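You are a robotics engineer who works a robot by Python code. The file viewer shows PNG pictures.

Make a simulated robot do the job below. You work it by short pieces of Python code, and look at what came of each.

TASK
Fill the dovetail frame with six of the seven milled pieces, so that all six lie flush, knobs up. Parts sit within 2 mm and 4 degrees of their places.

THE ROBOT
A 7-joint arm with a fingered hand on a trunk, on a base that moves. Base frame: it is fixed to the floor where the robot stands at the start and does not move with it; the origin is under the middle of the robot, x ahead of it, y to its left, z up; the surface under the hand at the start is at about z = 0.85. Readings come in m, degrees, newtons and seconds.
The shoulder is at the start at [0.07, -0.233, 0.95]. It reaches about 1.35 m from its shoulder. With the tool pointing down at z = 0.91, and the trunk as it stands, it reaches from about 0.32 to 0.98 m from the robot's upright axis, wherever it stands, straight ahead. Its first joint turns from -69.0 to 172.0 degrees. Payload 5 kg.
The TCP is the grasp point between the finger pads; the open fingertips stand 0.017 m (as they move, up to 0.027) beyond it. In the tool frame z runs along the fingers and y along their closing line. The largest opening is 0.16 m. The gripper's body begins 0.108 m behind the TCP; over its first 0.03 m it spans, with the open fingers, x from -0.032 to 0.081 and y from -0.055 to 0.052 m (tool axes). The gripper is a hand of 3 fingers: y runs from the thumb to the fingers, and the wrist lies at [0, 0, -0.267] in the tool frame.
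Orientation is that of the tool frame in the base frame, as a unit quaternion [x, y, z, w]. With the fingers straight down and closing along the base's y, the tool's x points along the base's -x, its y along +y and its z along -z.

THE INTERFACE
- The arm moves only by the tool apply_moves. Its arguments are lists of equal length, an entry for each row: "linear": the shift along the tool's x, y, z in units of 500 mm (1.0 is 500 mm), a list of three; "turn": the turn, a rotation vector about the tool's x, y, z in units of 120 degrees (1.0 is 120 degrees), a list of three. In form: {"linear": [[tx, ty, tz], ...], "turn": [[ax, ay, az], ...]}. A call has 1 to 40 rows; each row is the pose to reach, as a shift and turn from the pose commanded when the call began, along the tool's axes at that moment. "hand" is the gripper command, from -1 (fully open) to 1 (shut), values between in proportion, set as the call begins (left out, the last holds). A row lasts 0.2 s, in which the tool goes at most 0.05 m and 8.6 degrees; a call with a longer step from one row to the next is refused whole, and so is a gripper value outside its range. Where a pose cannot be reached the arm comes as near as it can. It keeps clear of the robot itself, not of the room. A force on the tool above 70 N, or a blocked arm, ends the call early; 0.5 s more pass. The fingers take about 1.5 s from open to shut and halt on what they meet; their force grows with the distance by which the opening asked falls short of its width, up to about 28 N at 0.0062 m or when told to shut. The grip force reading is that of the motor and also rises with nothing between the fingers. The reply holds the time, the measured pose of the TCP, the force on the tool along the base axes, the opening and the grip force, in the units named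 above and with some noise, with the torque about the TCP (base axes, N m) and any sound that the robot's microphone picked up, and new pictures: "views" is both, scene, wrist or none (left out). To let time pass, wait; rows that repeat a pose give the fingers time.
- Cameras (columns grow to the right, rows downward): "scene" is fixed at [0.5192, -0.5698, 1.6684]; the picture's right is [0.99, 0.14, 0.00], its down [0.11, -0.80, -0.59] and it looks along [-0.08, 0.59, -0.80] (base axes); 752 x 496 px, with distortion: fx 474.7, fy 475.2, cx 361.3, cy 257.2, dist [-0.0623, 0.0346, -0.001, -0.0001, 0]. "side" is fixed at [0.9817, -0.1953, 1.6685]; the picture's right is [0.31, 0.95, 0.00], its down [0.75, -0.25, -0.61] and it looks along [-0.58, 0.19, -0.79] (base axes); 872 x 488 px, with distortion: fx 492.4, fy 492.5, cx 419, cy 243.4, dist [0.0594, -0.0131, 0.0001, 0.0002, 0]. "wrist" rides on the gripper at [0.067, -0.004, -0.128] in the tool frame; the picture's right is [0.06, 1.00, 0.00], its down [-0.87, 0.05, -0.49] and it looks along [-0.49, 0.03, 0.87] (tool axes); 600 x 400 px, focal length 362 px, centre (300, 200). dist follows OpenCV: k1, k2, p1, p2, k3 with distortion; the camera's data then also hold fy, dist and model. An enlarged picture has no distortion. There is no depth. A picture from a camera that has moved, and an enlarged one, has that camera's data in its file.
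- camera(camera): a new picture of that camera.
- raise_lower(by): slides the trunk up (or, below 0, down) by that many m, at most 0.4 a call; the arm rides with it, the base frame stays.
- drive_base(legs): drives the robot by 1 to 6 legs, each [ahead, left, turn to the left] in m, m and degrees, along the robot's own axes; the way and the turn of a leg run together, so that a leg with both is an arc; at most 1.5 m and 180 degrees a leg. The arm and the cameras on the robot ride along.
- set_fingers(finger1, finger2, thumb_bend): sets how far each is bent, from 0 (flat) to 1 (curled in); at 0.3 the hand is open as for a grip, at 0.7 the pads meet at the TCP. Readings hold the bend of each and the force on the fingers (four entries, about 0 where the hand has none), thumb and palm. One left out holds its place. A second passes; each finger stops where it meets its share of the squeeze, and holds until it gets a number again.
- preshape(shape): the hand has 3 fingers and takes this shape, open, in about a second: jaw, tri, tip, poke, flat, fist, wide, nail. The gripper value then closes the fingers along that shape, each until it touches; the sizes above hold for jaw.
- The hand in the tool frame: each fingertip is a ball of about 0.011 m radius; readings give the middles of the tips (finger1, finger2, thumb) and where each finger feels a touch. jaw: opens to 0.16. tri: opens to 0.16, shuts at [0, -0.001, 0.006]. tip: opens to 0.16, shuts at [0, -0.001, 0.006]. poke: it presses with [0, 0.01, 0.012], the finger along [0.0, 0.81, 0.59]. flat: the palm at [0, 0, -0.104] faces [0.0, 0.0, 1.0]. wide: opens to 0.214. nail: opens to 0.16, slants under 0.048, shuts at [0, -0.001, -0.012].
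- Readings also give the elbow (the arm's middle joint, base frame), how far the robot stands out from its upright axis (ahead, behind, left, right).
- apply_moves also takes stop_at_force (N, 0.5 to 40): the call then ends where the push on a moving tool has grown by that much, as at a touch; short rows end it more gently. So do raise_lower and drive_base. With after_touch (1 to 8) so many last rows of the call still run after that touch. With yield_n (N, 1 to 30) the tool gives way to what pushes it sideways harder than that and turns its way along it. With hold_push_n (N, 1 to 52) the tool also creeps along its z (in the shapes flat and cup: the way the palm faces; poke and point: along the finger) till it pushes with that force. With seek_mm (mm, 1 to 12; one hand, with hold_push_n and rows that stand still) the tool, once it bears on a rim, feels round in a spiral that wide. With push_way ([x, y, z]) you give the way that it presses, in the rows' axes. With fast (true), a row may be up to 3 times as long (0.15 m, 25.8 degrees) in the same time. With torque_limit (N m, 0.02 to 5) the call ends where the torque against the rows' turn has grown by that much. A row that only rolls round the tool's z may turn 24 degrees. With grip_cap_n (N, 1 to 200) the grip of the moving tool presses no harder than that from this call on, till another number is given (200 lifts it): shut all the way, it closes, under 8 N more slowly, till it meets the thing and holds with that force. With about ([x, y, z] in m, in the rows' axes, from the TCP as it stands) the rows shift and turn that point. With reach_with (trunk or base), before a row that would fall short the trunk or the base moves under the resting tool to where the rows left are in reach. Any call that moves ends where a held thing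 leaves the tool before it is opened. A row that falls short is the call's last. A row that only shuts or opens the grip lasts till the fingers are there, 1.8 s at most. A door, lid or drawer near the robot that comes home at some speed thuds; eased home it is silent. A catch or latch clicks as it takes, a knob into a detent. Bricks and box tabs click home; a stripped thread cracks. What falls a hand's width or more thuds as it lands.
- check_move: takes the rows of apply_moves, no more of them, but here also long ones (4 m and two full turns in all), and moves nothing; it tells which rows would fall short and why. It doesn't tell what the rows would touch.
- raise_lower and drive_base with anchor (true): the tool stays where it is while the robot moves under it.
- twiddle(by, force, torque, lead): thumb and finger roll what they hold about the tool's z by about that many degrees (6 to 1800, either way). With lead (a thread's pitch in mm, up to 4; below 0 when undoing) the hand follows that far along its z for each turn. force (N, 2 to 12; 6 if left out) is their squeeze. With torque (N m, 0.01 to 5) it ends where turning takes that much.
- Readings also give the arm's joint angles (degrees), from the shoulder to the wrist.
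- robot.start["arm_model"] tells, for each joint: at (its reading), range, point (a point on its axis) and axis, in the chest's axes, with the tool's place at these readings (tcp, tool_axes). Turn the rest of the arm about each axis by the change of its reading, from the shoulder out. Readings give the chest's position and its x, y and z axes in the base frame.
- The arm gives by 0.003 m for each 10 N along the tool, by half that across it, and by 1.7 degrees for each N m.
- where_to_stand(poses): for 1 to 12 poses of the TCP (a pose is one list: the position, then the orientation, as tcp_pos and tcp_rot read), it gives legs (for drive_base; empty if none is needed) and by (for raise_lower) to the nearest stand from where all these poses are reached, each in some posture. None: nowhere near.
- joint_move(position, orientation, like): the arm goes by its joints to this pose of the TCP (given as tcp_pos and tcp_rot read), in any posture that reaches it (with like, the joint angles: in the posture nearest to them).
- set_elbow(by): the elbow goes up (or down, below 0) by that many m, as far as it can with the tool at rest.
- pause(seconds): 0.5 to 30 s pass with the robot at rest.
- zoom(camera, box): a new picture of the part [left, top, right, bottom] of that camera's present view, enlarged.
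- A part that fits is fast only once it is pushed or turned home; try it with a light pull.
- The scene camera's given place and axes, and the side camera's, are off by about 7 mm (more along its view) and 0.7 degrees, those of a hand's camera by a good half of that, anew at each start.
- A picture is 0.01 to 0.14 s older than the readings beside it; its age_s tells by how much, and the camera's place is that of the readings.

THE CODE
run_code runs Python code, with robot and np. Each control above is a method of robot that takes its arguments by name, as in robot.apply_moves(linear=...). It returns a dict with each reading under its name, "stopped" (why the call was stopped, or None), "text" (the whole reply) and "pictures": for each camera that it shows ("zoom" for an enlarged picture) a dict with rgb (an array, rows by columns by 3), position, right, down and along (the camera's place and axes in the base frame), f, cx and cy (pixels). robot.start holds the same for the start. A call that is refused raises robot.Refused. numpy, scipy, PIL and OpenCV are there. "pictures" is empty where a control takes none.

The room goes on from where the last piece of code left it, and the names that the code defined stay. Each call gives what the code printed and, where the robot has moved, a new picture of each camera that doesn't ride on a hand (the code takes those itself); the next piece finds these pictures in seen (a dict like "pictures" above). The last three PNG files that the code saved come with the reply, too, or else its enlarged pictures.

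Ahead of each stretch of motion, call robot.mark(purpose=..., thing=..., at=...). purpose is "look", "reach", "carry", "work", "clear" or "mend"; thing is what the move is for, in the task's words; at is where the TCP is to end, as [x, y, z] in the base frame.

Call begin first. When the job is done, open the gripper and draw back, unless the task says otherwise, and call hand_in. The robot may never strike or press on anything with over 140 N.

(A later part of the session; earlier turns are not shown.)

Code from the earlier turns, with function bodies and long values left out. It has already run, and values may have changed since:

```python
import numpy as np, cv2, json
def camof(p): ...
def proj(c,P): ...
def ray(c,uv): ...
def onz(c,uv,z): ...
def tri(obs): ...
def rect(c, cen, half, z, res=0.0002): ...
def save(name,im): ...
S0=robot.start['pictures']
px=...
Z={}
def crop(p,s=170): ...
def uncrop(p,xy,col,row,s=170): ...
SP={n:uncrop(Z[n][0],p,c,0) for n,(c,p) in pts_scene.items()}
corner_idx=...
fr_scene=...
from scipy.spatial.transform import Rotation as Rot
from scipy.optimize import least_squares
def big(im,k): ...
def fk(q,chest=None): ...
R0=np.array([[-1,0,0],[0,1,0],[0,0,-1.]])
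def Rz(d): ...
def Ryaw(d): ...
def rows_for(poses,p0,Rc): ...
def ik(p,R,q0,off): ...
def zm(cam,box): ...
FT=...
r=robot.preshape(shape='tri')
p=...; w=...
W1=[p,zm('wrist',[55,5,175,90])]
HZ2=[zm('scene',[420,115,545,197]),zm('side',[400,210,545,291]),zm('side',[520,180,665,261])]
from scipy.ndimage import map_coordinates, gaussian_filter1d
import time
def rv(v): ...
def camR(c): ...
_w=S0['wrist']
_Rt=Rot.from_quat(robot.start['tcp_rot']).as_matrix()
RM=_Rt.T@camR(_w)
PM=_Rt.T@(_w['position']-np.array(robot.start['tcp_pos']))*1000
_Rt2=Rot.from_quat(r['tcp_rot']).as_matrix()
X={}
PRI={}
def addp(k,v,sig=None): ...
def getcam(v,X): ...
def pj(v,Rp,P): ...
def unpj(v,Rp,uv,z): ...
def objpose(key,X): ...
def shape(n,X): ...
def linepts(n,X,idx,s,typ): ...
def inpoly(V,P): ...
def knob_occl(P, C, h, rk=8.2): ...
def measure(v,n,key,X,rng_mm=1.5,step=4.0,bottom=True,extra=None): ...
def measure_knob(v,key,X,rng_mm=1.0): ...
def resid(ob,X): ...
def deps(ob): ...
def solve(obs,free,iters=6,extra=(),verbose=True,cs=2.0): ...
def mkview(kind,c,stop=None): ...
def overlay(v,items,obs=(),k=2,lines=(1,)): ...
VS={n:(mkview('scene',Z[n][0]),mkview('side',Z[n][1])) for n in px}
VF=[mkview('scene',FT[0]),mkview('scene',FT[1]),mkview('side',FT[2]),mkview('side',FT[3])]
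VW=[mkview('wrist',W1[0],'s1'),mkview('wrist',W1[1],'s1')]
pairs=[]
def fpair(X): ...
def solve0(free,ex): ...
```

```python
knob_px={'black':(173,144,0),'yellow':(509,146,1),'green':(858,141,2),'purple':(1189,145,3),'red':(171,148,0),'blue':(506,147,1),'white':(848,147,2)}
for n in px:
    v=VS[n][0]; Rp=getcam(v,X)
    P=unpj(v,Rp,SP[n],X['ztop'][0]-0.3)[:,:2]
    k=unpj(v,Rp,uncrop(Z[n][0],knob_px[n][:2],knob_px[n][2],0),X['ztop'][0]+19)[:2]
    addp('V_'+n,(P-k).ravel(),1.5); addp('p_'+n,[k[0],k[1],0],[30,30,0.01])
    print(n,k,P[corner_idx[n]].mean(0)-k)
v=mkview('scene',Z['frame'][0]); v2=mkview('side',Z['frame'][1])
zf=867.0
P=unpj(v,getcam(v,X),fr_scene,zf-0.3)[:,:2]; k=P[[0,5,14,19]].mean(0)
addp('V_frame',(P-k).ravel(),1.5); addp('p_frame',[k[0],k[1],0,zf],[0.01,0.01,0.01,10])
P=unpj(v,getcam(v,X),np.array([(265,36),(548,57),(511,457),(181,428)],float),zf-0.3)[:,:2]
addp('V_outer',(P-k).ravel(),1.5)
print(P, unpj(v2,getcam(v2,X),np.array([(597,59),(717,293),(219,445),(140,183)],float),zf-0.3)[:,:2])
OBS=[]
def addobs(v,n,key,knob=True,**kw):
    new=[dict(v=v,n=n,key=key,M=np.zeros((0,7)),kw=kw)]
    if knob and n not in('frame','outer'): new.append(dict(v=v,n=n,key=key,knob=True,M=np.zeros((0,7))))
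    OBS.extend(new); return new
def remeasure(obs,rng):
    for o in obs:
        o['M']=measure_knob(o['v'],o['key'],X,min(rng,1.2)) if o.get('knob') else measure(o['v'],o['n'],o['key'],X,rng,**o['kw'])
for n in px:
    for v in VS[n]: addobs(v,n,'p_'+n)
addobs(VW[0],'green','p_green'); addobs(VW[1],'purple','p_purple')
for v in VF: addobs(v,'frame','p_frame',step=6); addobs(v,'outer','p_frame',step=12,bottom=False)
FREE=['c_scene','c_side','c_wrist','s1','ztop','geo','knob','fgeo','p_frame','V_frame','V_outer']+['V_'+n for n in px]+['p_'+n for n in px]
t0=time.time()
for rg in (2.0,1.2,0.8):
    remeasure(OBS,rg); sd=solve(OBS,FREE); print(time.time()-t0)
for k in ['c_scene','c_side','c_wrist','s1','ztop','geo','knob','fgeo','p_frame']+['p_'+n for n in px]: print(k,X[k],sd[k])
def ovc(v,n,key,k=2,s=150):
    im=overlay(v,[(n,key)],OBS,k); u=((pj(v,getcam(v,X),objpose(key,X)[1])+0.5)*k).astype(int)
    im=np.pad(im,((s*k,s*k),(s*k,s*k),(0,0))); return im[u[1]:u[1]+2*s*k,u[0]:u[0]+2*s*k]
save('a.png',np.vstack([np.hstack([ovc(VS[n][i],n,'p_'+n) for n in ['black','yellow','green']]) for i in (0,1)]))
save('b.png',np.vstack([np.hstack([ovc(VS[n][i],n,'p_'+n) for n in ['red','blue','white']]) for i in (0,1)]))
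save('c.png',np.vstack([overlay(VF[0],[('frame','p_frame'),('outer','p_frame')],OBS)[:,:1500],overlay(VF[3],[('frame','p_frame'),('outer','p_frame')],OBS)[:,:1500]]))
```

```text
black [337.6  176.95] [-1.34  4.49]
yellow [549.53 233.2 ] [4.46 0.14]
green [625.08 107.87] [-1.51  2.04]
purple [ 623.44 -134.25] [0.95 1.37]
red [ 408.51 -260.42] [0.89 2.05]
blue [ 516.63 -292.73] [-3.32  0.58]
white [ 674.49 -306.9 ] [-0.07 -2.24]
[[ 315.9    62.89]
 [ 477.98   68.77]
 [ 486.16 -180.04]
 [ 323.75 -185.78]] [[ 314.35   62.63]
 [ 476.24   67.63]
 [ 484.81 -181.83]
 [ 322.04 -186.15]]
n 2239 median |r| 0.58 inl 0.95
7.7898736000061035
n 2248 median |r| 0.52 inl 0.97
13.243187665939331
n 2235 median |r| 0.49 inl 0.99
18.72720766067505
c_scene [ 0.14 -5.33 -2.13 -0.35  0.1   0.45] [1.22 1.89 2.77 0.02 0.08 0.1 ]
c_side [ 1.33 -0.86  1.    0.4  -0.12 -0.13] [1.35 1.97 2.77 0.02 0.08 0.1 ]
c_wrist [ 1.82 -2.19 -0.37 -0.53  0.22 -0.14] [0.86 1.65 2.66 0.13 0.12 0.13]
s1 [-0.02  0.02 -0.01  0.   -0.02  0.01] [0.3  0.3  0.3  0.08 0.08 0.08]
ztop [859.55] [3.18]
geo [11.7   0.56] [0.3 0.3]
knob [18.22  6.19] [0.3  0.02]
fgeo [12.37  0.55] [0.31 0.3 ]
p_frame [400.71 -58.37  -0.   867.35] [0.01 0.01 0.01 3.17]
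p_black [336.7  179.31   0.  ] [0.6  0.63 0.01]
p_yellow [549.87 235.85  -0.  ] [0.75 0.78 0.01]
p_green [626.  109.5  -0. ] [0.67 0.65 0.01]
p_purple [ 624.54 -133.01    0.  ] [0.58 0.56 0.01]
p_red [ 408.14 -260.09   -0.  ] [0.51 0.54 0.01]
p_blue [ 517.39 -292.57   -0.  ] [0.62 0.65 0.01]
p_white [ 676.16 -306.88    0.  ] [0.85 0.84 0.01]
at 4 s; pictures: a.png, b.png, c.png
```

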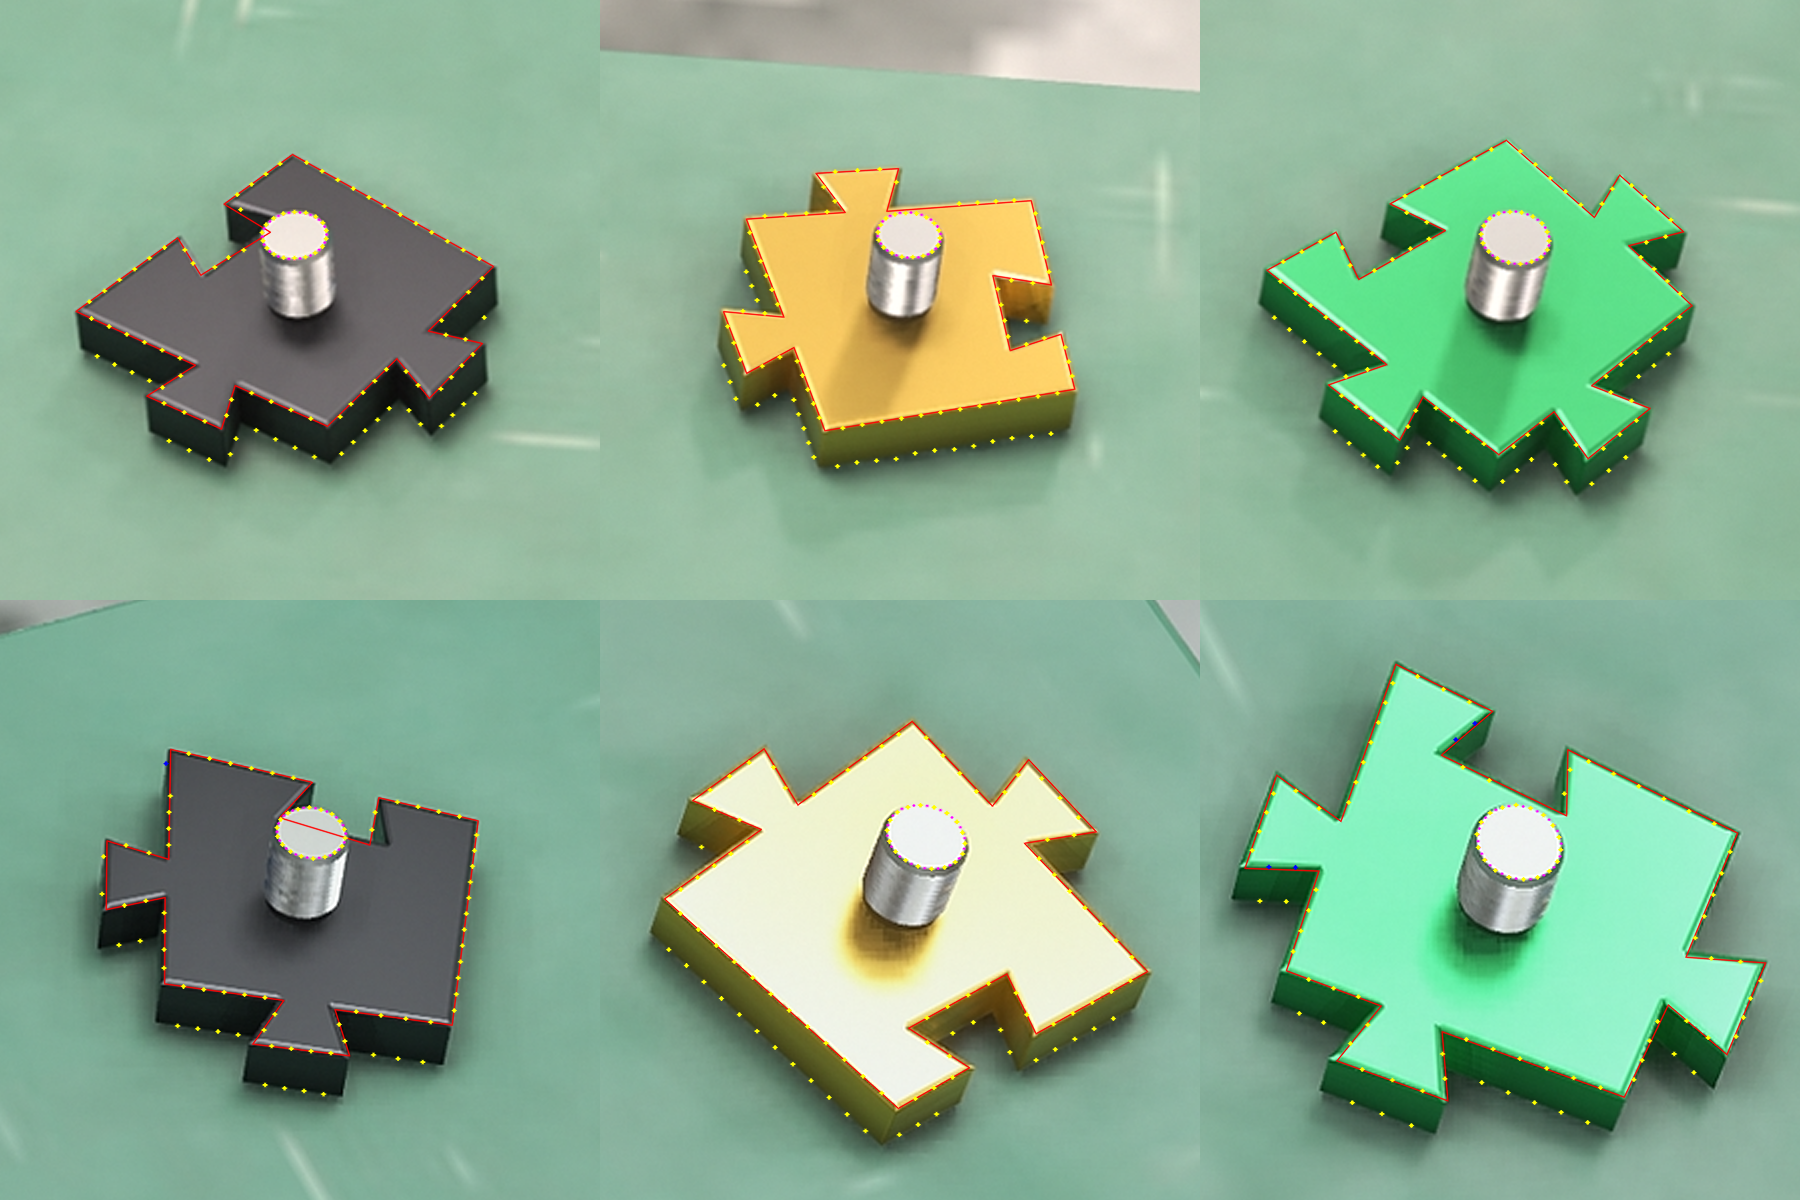

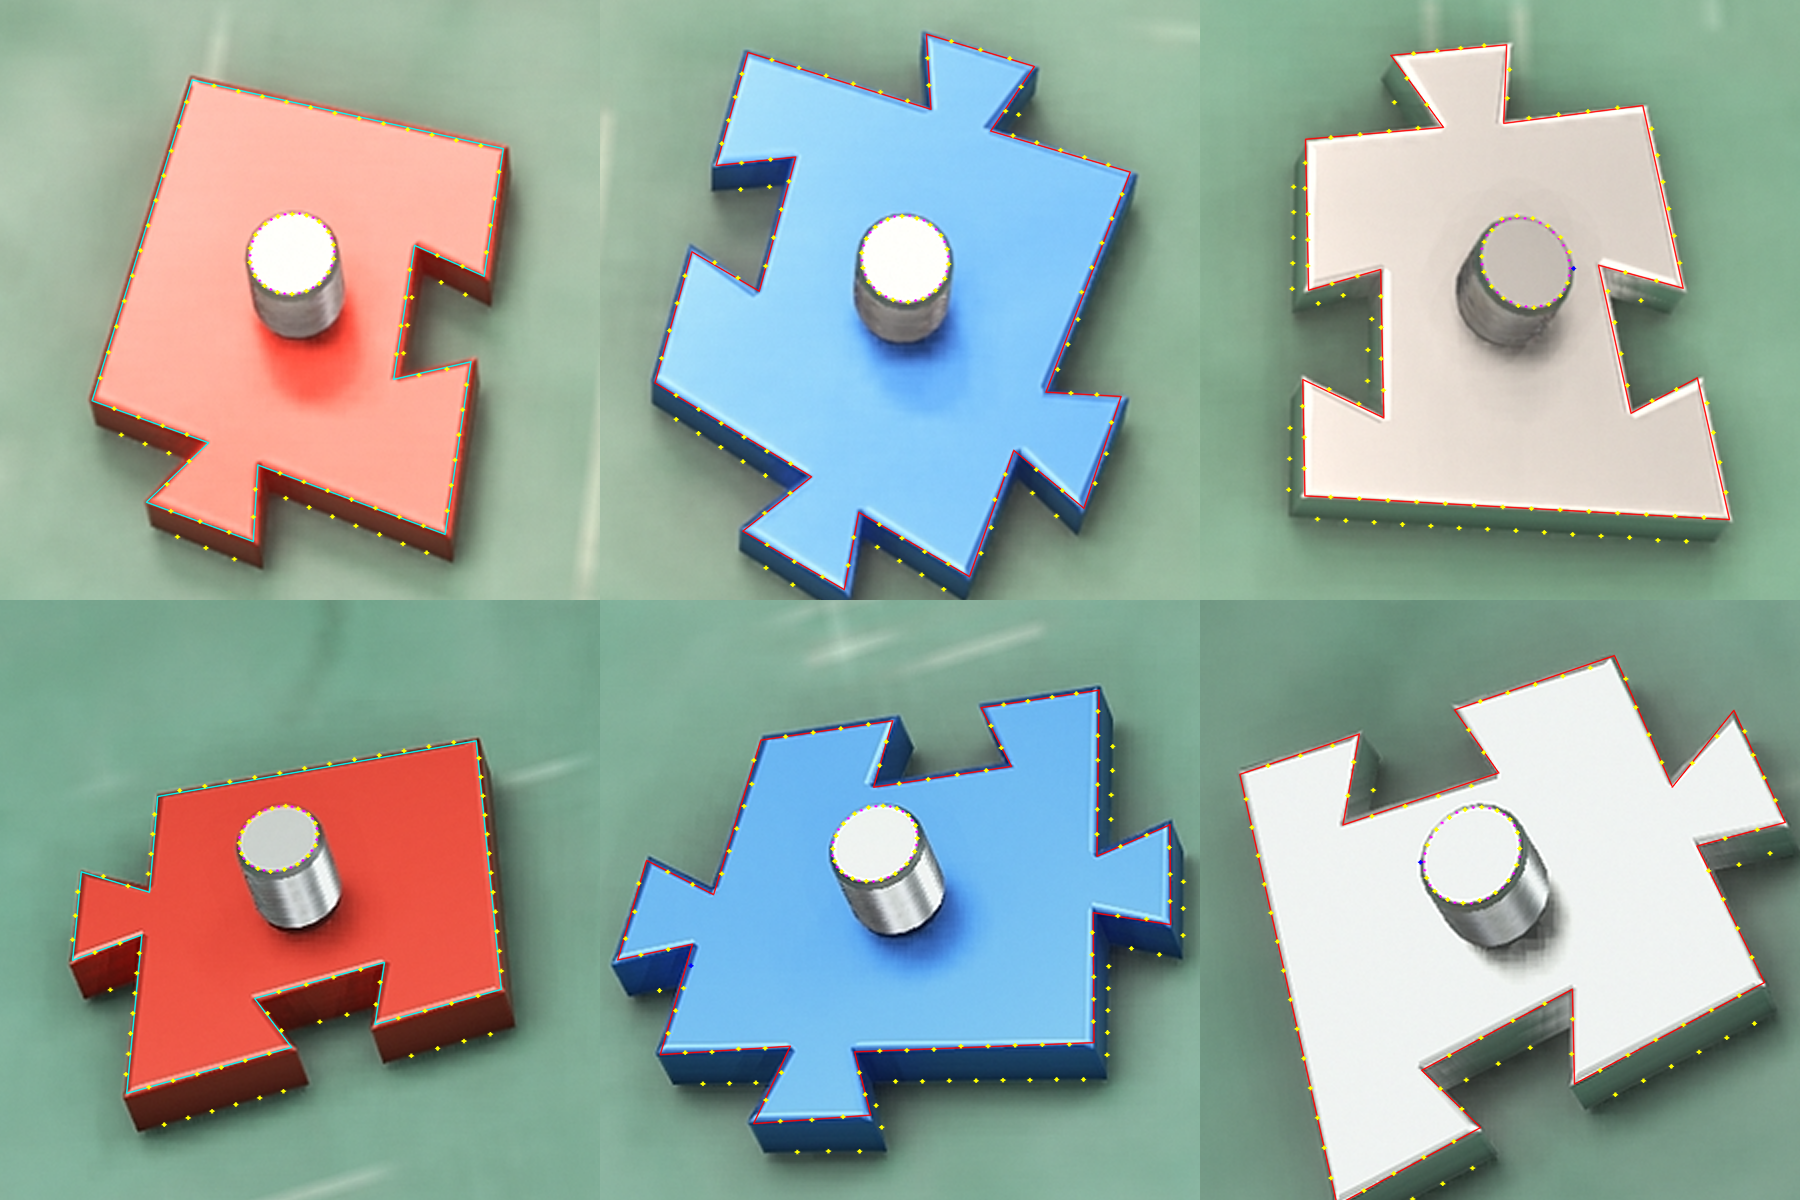

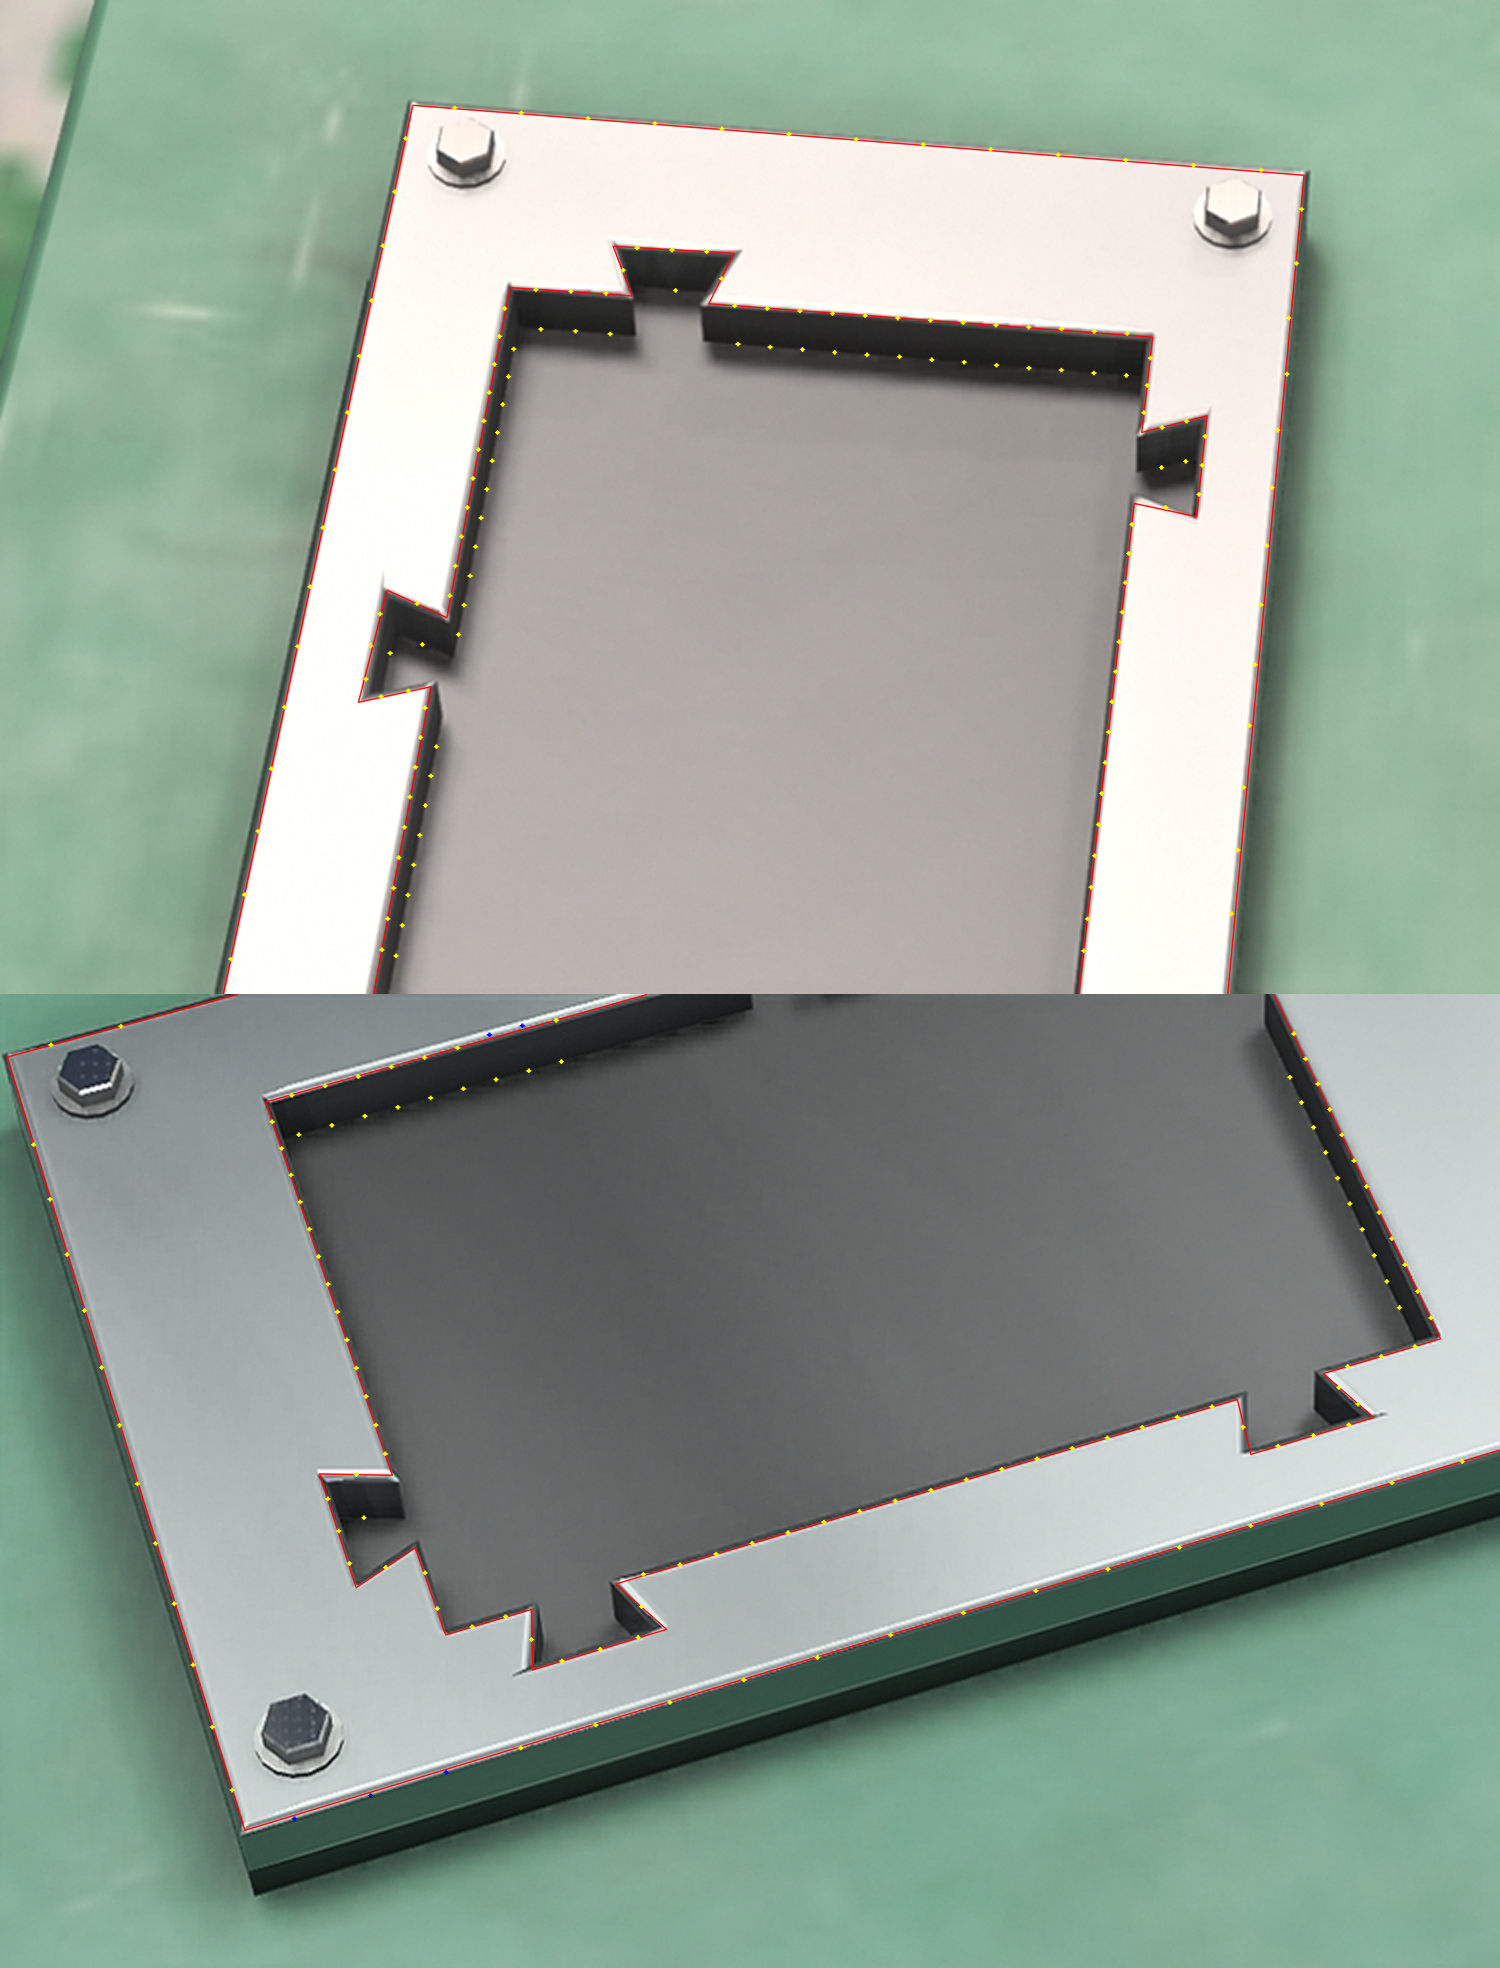

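```python
LAST=r; LOG=[]
def pose_of(r): return np.array(r['tcp_pos'])*1000, Rot.from_quat(r['tcp_rot']).as_matrix()
def yaw_of(R):
    M=R@R0.T; return np.degrees(np.arctan2(M[1,0]-M[0,1],M[0,0]+M[1,1]))
def tilt_of(R): return Rot.from_matrix(R@Ryaw(yaw_of(R)).T).as_rotvec(degrees=True)[:2]
def brief(r):
    p,R=pose_of(r)
    print('t',r['clock'],'p',p,'yaw %.2f'%yaw_of(R),'tilt',tilt_of(R),'F',r['wrist_force'],'T',r['ft_torque'],'w',r['gripper_width'],'gf',r['gripper_force'],'stopped',r['stopped'])
    print('   tips',(np.array(r['fingertips'])*1000).round(1).tolist(),'ff',r['finger forces'],'q',r['joint angles'])
    ex=[k for k in r if k not in robot.start]
    if ex: print('   ',{k:r[k] for k in ex})
def curve(pts,rad=40,n=400):
    pts=[np.array(p,float) for p in pts]; out=[pts[0]]
    for i in range(1,len(pts)-1):
        a,b,c=pts[i-1],pts[i],pts[i+1]; la,lc=np.linalg.norm(b-a),np.linalg.norm(c-b)
        ra=min(rad,la*(0.7 if i==1 else 0.5)); rc=min(rad,lc*(0.7 if i==len(pts)-2 else 0.5))
        A=b+(a-b)/la*ra; C=b+(c-b)/lc*rc
        for t in np.linspace(0,1,20): out.append((1-t)**2*A+2*t*(1-t)*b+t*t*C)
    out.append(pts[-1]); out=np.array(out); s=np.r_[0,np.cumsum(np.linalg.norm(np.diff(out,axis=0),axis=1))]
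    return out,s
def plan_path(p0,Rc,wps,yaw1,vmax=42,wmax=7.8,rad=40,turn_from=0.0,turn_to=0.0,nmin=3,Rend=None):
    out,s=curve([p0]+list(wps),rad); Lt=s[-1]; y0=yaw_of(Rc)
    if y0<-100: y0+=360
    ss=np.linspace(0,Lt,600); u=np.clip((ss-turn_from)/max(Lt-turn_from-turn_to,1e-6),0,1); u=0.6*u+0.4*(u*u*(3-2*u))
    cost=np.r_[0,np.cumsum(np.maximum(np.diff(ss)/vmax,np.abs(np.diff(u)*(yaw1-y0))/wmax))]
    T=cost[-1]; n=max(nmin,int(np.ceil(T+2.0)))
    v=np.minimum(np.minimum((np.arange(n)+1)/2.5,(n-np.arange(n))/3.0),1); c=np.cumsum(v)
    while T/c[-1]>1.0:
        n+=1; v=np.minimum(np.minimum((np.arange(n)+1)/2.5,(n-np.arange(n))/3.0),1); c=np.cumsum(v)
    sk=np.interp(c/c[-1]*T,cost,ss); uk=np.interp(sk,ss,u)
    e0=Rot.from_matrix(Ryaw(y0).T@Rc).as_rotvec(degrees=True)
    e1=np.zeros(3) if Rend is None else Rot.from_matrix(Ryaw(yaw1).T@Rend).as_rotvec(degrees=True)
    return [(np.array([np.interp(a,s,out[:,j]) for j in range(3)]),Ryaw(y0+(yaw1-y0)*b)@rv(e0*(1-b)+e1*b)) for a,b in zip(sk,uk)]
def to_rows(poses,p0,Rc):
    return rows_for([(p/1000,R) for p,R in poses],p0/1000,Rc)
def go(wps,yaw1,check=True,hand=None,extra={},**kw):
    global LAST
    p0,Rc=pose_of(LAST); poses=plan_path(p0,Rc,wps,yaw1,**kw); lin,tr=to_rows(poses,p0,Rc)
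    if check:
        c=robot.check_move(linear=lin,turn=tr)['text']
        if not c.startswith('every row'): raise RuntimeError(c)
    a=dict(linear=lin,turn=tr,**extra)
    if hand is not None: a['hand']=hand
    LAST=robot.apply_moves(**a); LOG.append(LAST); print('rows',len(lin)); brief(LAST); return LAST
robot.mark(purpose='reach',thing='green piece',at=[0.626,0.1095,0.88])
go([(626,109.5,925)],30,hand=0.5)
w=robot.camera(camera='wrist')['pictures']['wrist']
print({k:v for k,v in w.items() if k!='rgb'})
save('w.png',big(w['rgb'],2))
```

```text
rows 8
t 6.3 p [626.6 110.2 924.6] yaw 30.02 tilt [-0.14  0.08] F [0.2, -0.2, -0.1] T [0.0, -0.01, -0.01] w 0.0398 gf 0.1 stopped None
   tips [[15.1, 30.0, 5.7], [-14.5, 30.0, 6.4], [0.1, -31.1, 3.9]] ff [0.0, 0.1, 0.0, 0.1, 0.1, 0.1] q [139.8, -0.6, -129.1, 84.3, -56.1, 53.1, 53.0]
    {"joints allow a turn about the tool's z of": [130.0, -240.0]}
{'position': array([0.57, 0.07, 1.05]), 'right': array([-0.55,  0.83,  0.  ]), 'down': array([0.73, 0.48, 0.49]), 'along': array([ 0.41,  0.27, -0.87]), 'f': 361.7, 'cx': 300.0, 'cy': 200.0, 'age_s': 0.029}
at 6 s; pictures: scene, side, w.png
```

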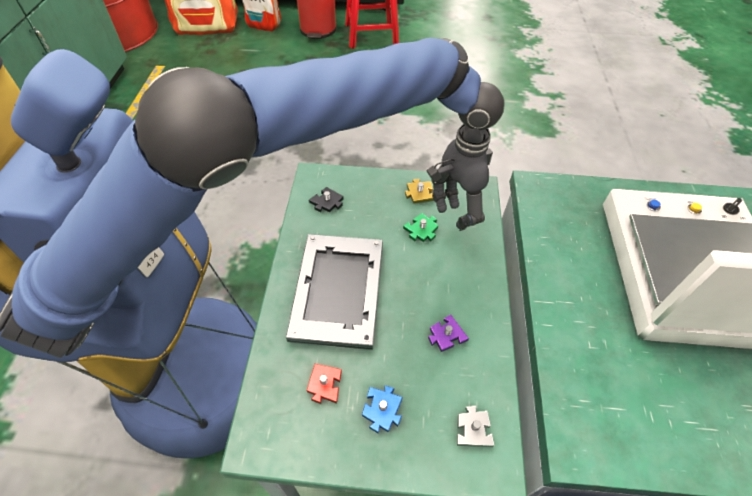

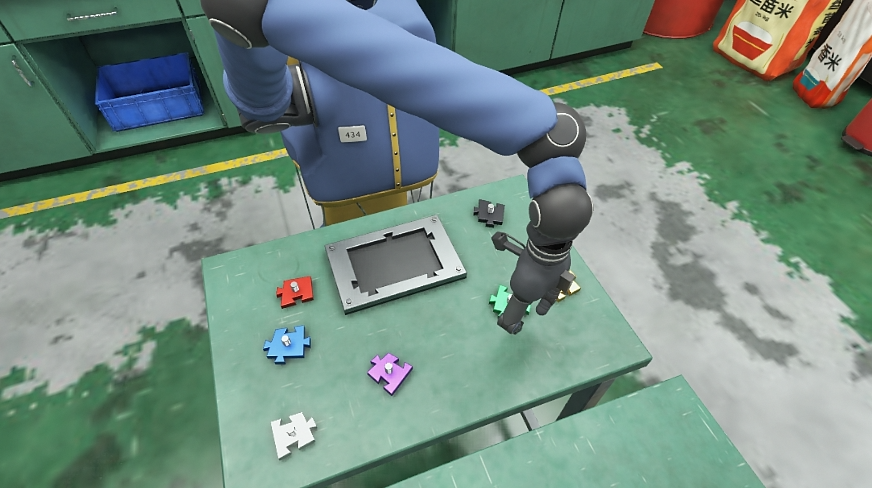

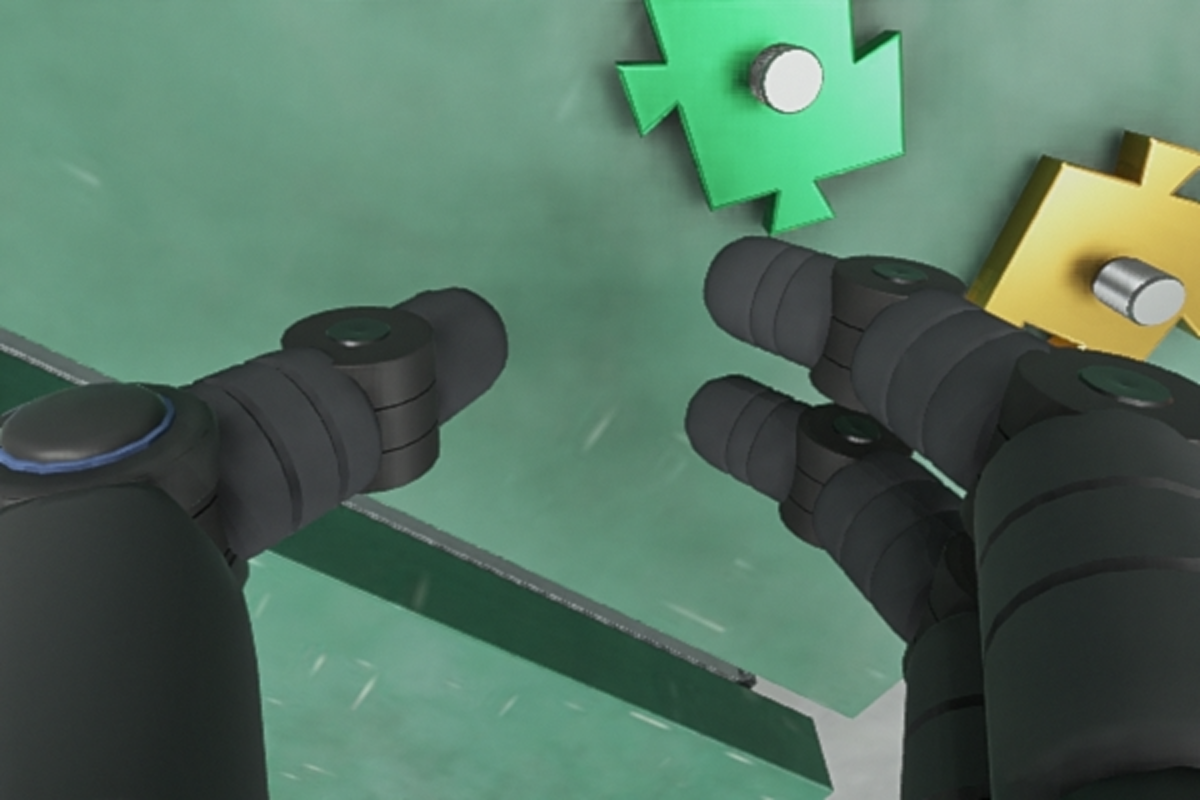

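```python
print(LAST['text'])
for cam in ('scene','side'):
    d=np.abs(seen[cam]['rgb'].astype(int)-S0[cam]['rgb'].astype(int)).sum(2)
    save('d_%s.png'%cam,np.clip(d,0,255))
zg=[zm('scene',[422-62,227-41,422+63,227+41]),zm('side',[505-72,300-40,505+73,300+41]),zm('wrist',[290,0,470,120]),zm('wrist',[450,60,600,180])]
save('a.png',np.vstack([np.hstack([zg[0]['rgb'][:400,76:676],zg[1]['rgb'][:400,136:736]]),np.hstack([zg[2]['rgb'],zg[3]['rgb']])]))
```

```text
clock: 6.3
tcp_pos: [0.6266, 0.1102, 0.9246]
tcp_rot: [-0.259, 0.966, -0.001, -0.001]
wrist_force: [0.2, -0.2, -0.1]
ft_torque: [0.0, -0.01, -0.01]
gripper_width: 0.0398
gripper_force: 0.1
shape: tri
bend: [0.61, 0.61, 0.6]
finger forces: [0.0, 0.1, 0.0, 0.1, 0.1, 0.1]
fingertips: [[0.0151, 0.03, 0.0057], [-0.0145, 0.03, 0.0064], [0.0001, -0.0311, 0.0039]]
joint angles: [139.8, -0.6, -129.1, 84.3, -56.1, 53.1, 53.0]
elbow: [0.2945, -0.2017, 1.3649]
joints allow a turn about the tool's z of: [130.0, -240.0]
trunk travel left (down, up): [-0.34, 0.6]
robot x, y, heading: [-0.1566, 0.002, -0.8]
stands out: [0.838, 0.28, 0.28, 0.317]
chest position: [-0.1514, -0.0011, 0.95]
chest axes: [[1.0, -0.0088, -0.0042], [0.0088, 1.0, 0.0012], [0.0042, -0.0012, 1.0]]
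at 6 s; pictures: d_scene.png, d_side.png, a.png
```

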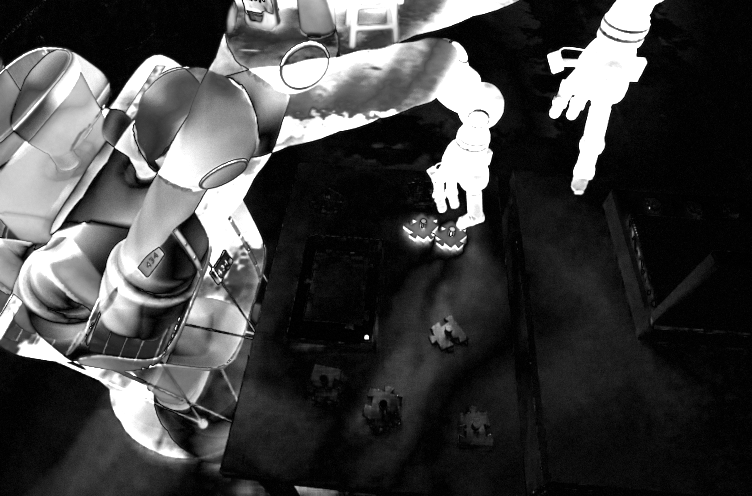

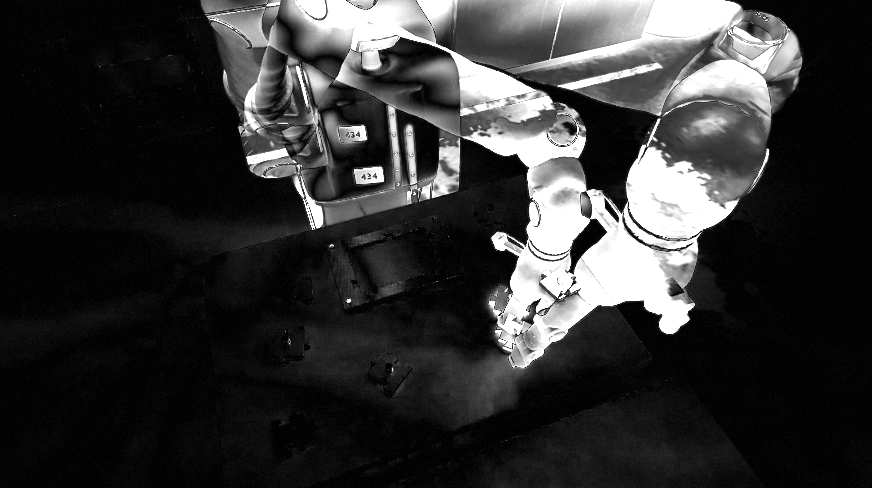

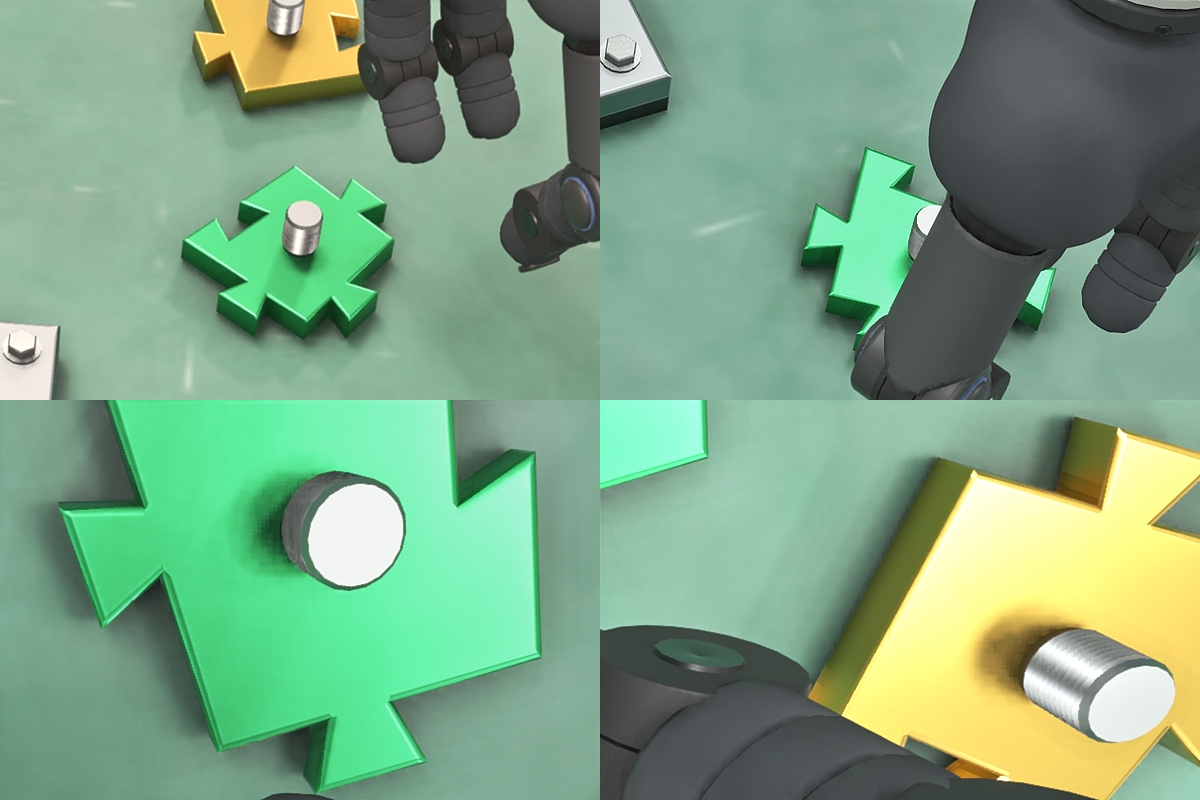

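```python
vg=[mkview('scene',zg[0]),mkview('side',zg[1]),mkview('wrist',zg[2],'s2'),mkview('wrist',zg[3],'s2')]
k=unpj(vg[2],getcam(vg[2],X),[355,131],X['ztop'][0]+18)
k2=unpj(vg[0],getcam(vg[0],X),[305+76,213],X['ztop'][0]+18); print(k,k2)
addp('p_green2',[k2[0],k2[1],0],[30,30,10])
def darkmask(v,thr=95,dil=7):
    im=cv2.GaussianBlur(v['cam']['rgb'],(0,0),1.5).astype(int); m=((im.max(2)<thr)&((im[...,1]-im[...,0])<9)&(im.max(2)-im.min(2)<22)).astype(np.uint8)
    sc=max(5,int(v['cam']['f']/60)); m=cv2.morphologyEx(m,cv2.MORPH_OPEN,np.ones((sc,sc),np.uint8))
    return cv2.dilate(m,np.ones((dil,dil),np.uint8))>0
for v in vg[1:]: v['mask']=darkmask(v)
o=addobs(vg[0],'green','p_green2'); 
for rg in (2,1): remeasure(o,rg); solve(o,['p_green2'])
print(X['p_green2'])
o2=addobs(vg[1],'green','p_green2',knob=False)+addobs(vg[2],'green','p_green2')+addobs(vg[3],'yellow','p_yellow')
save('a.png',np.hstack([overlay(vg[2],[('green','p_green2')],k=1),overlay(vg[3],[('yellow','p_yellow')],k=1)]))
zc=zm('wrist',[300,20,400,87]); zd=zm('wrist',[365,55,465,122])
save('b.png',np.hstack([zc['rgb'],zd['rgb']]))
vv=mkview('wrist',zd,'s2'); save('c.png',big(rect(zd,(k[0]/1000+0.02,k[1]/1000+0.015),0.022,0.8595,0.00005),1))
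```

```text
[560.34 120.79 877.55] [562.9  124.59 877.55]
n 94 median |r| 0.71 inl 0.89
n 110 median |r| 0.54 inl 0.99
[562.67 124.29   6.1 ]
at 6 s; pictures: a.png, b.png, c.png
```

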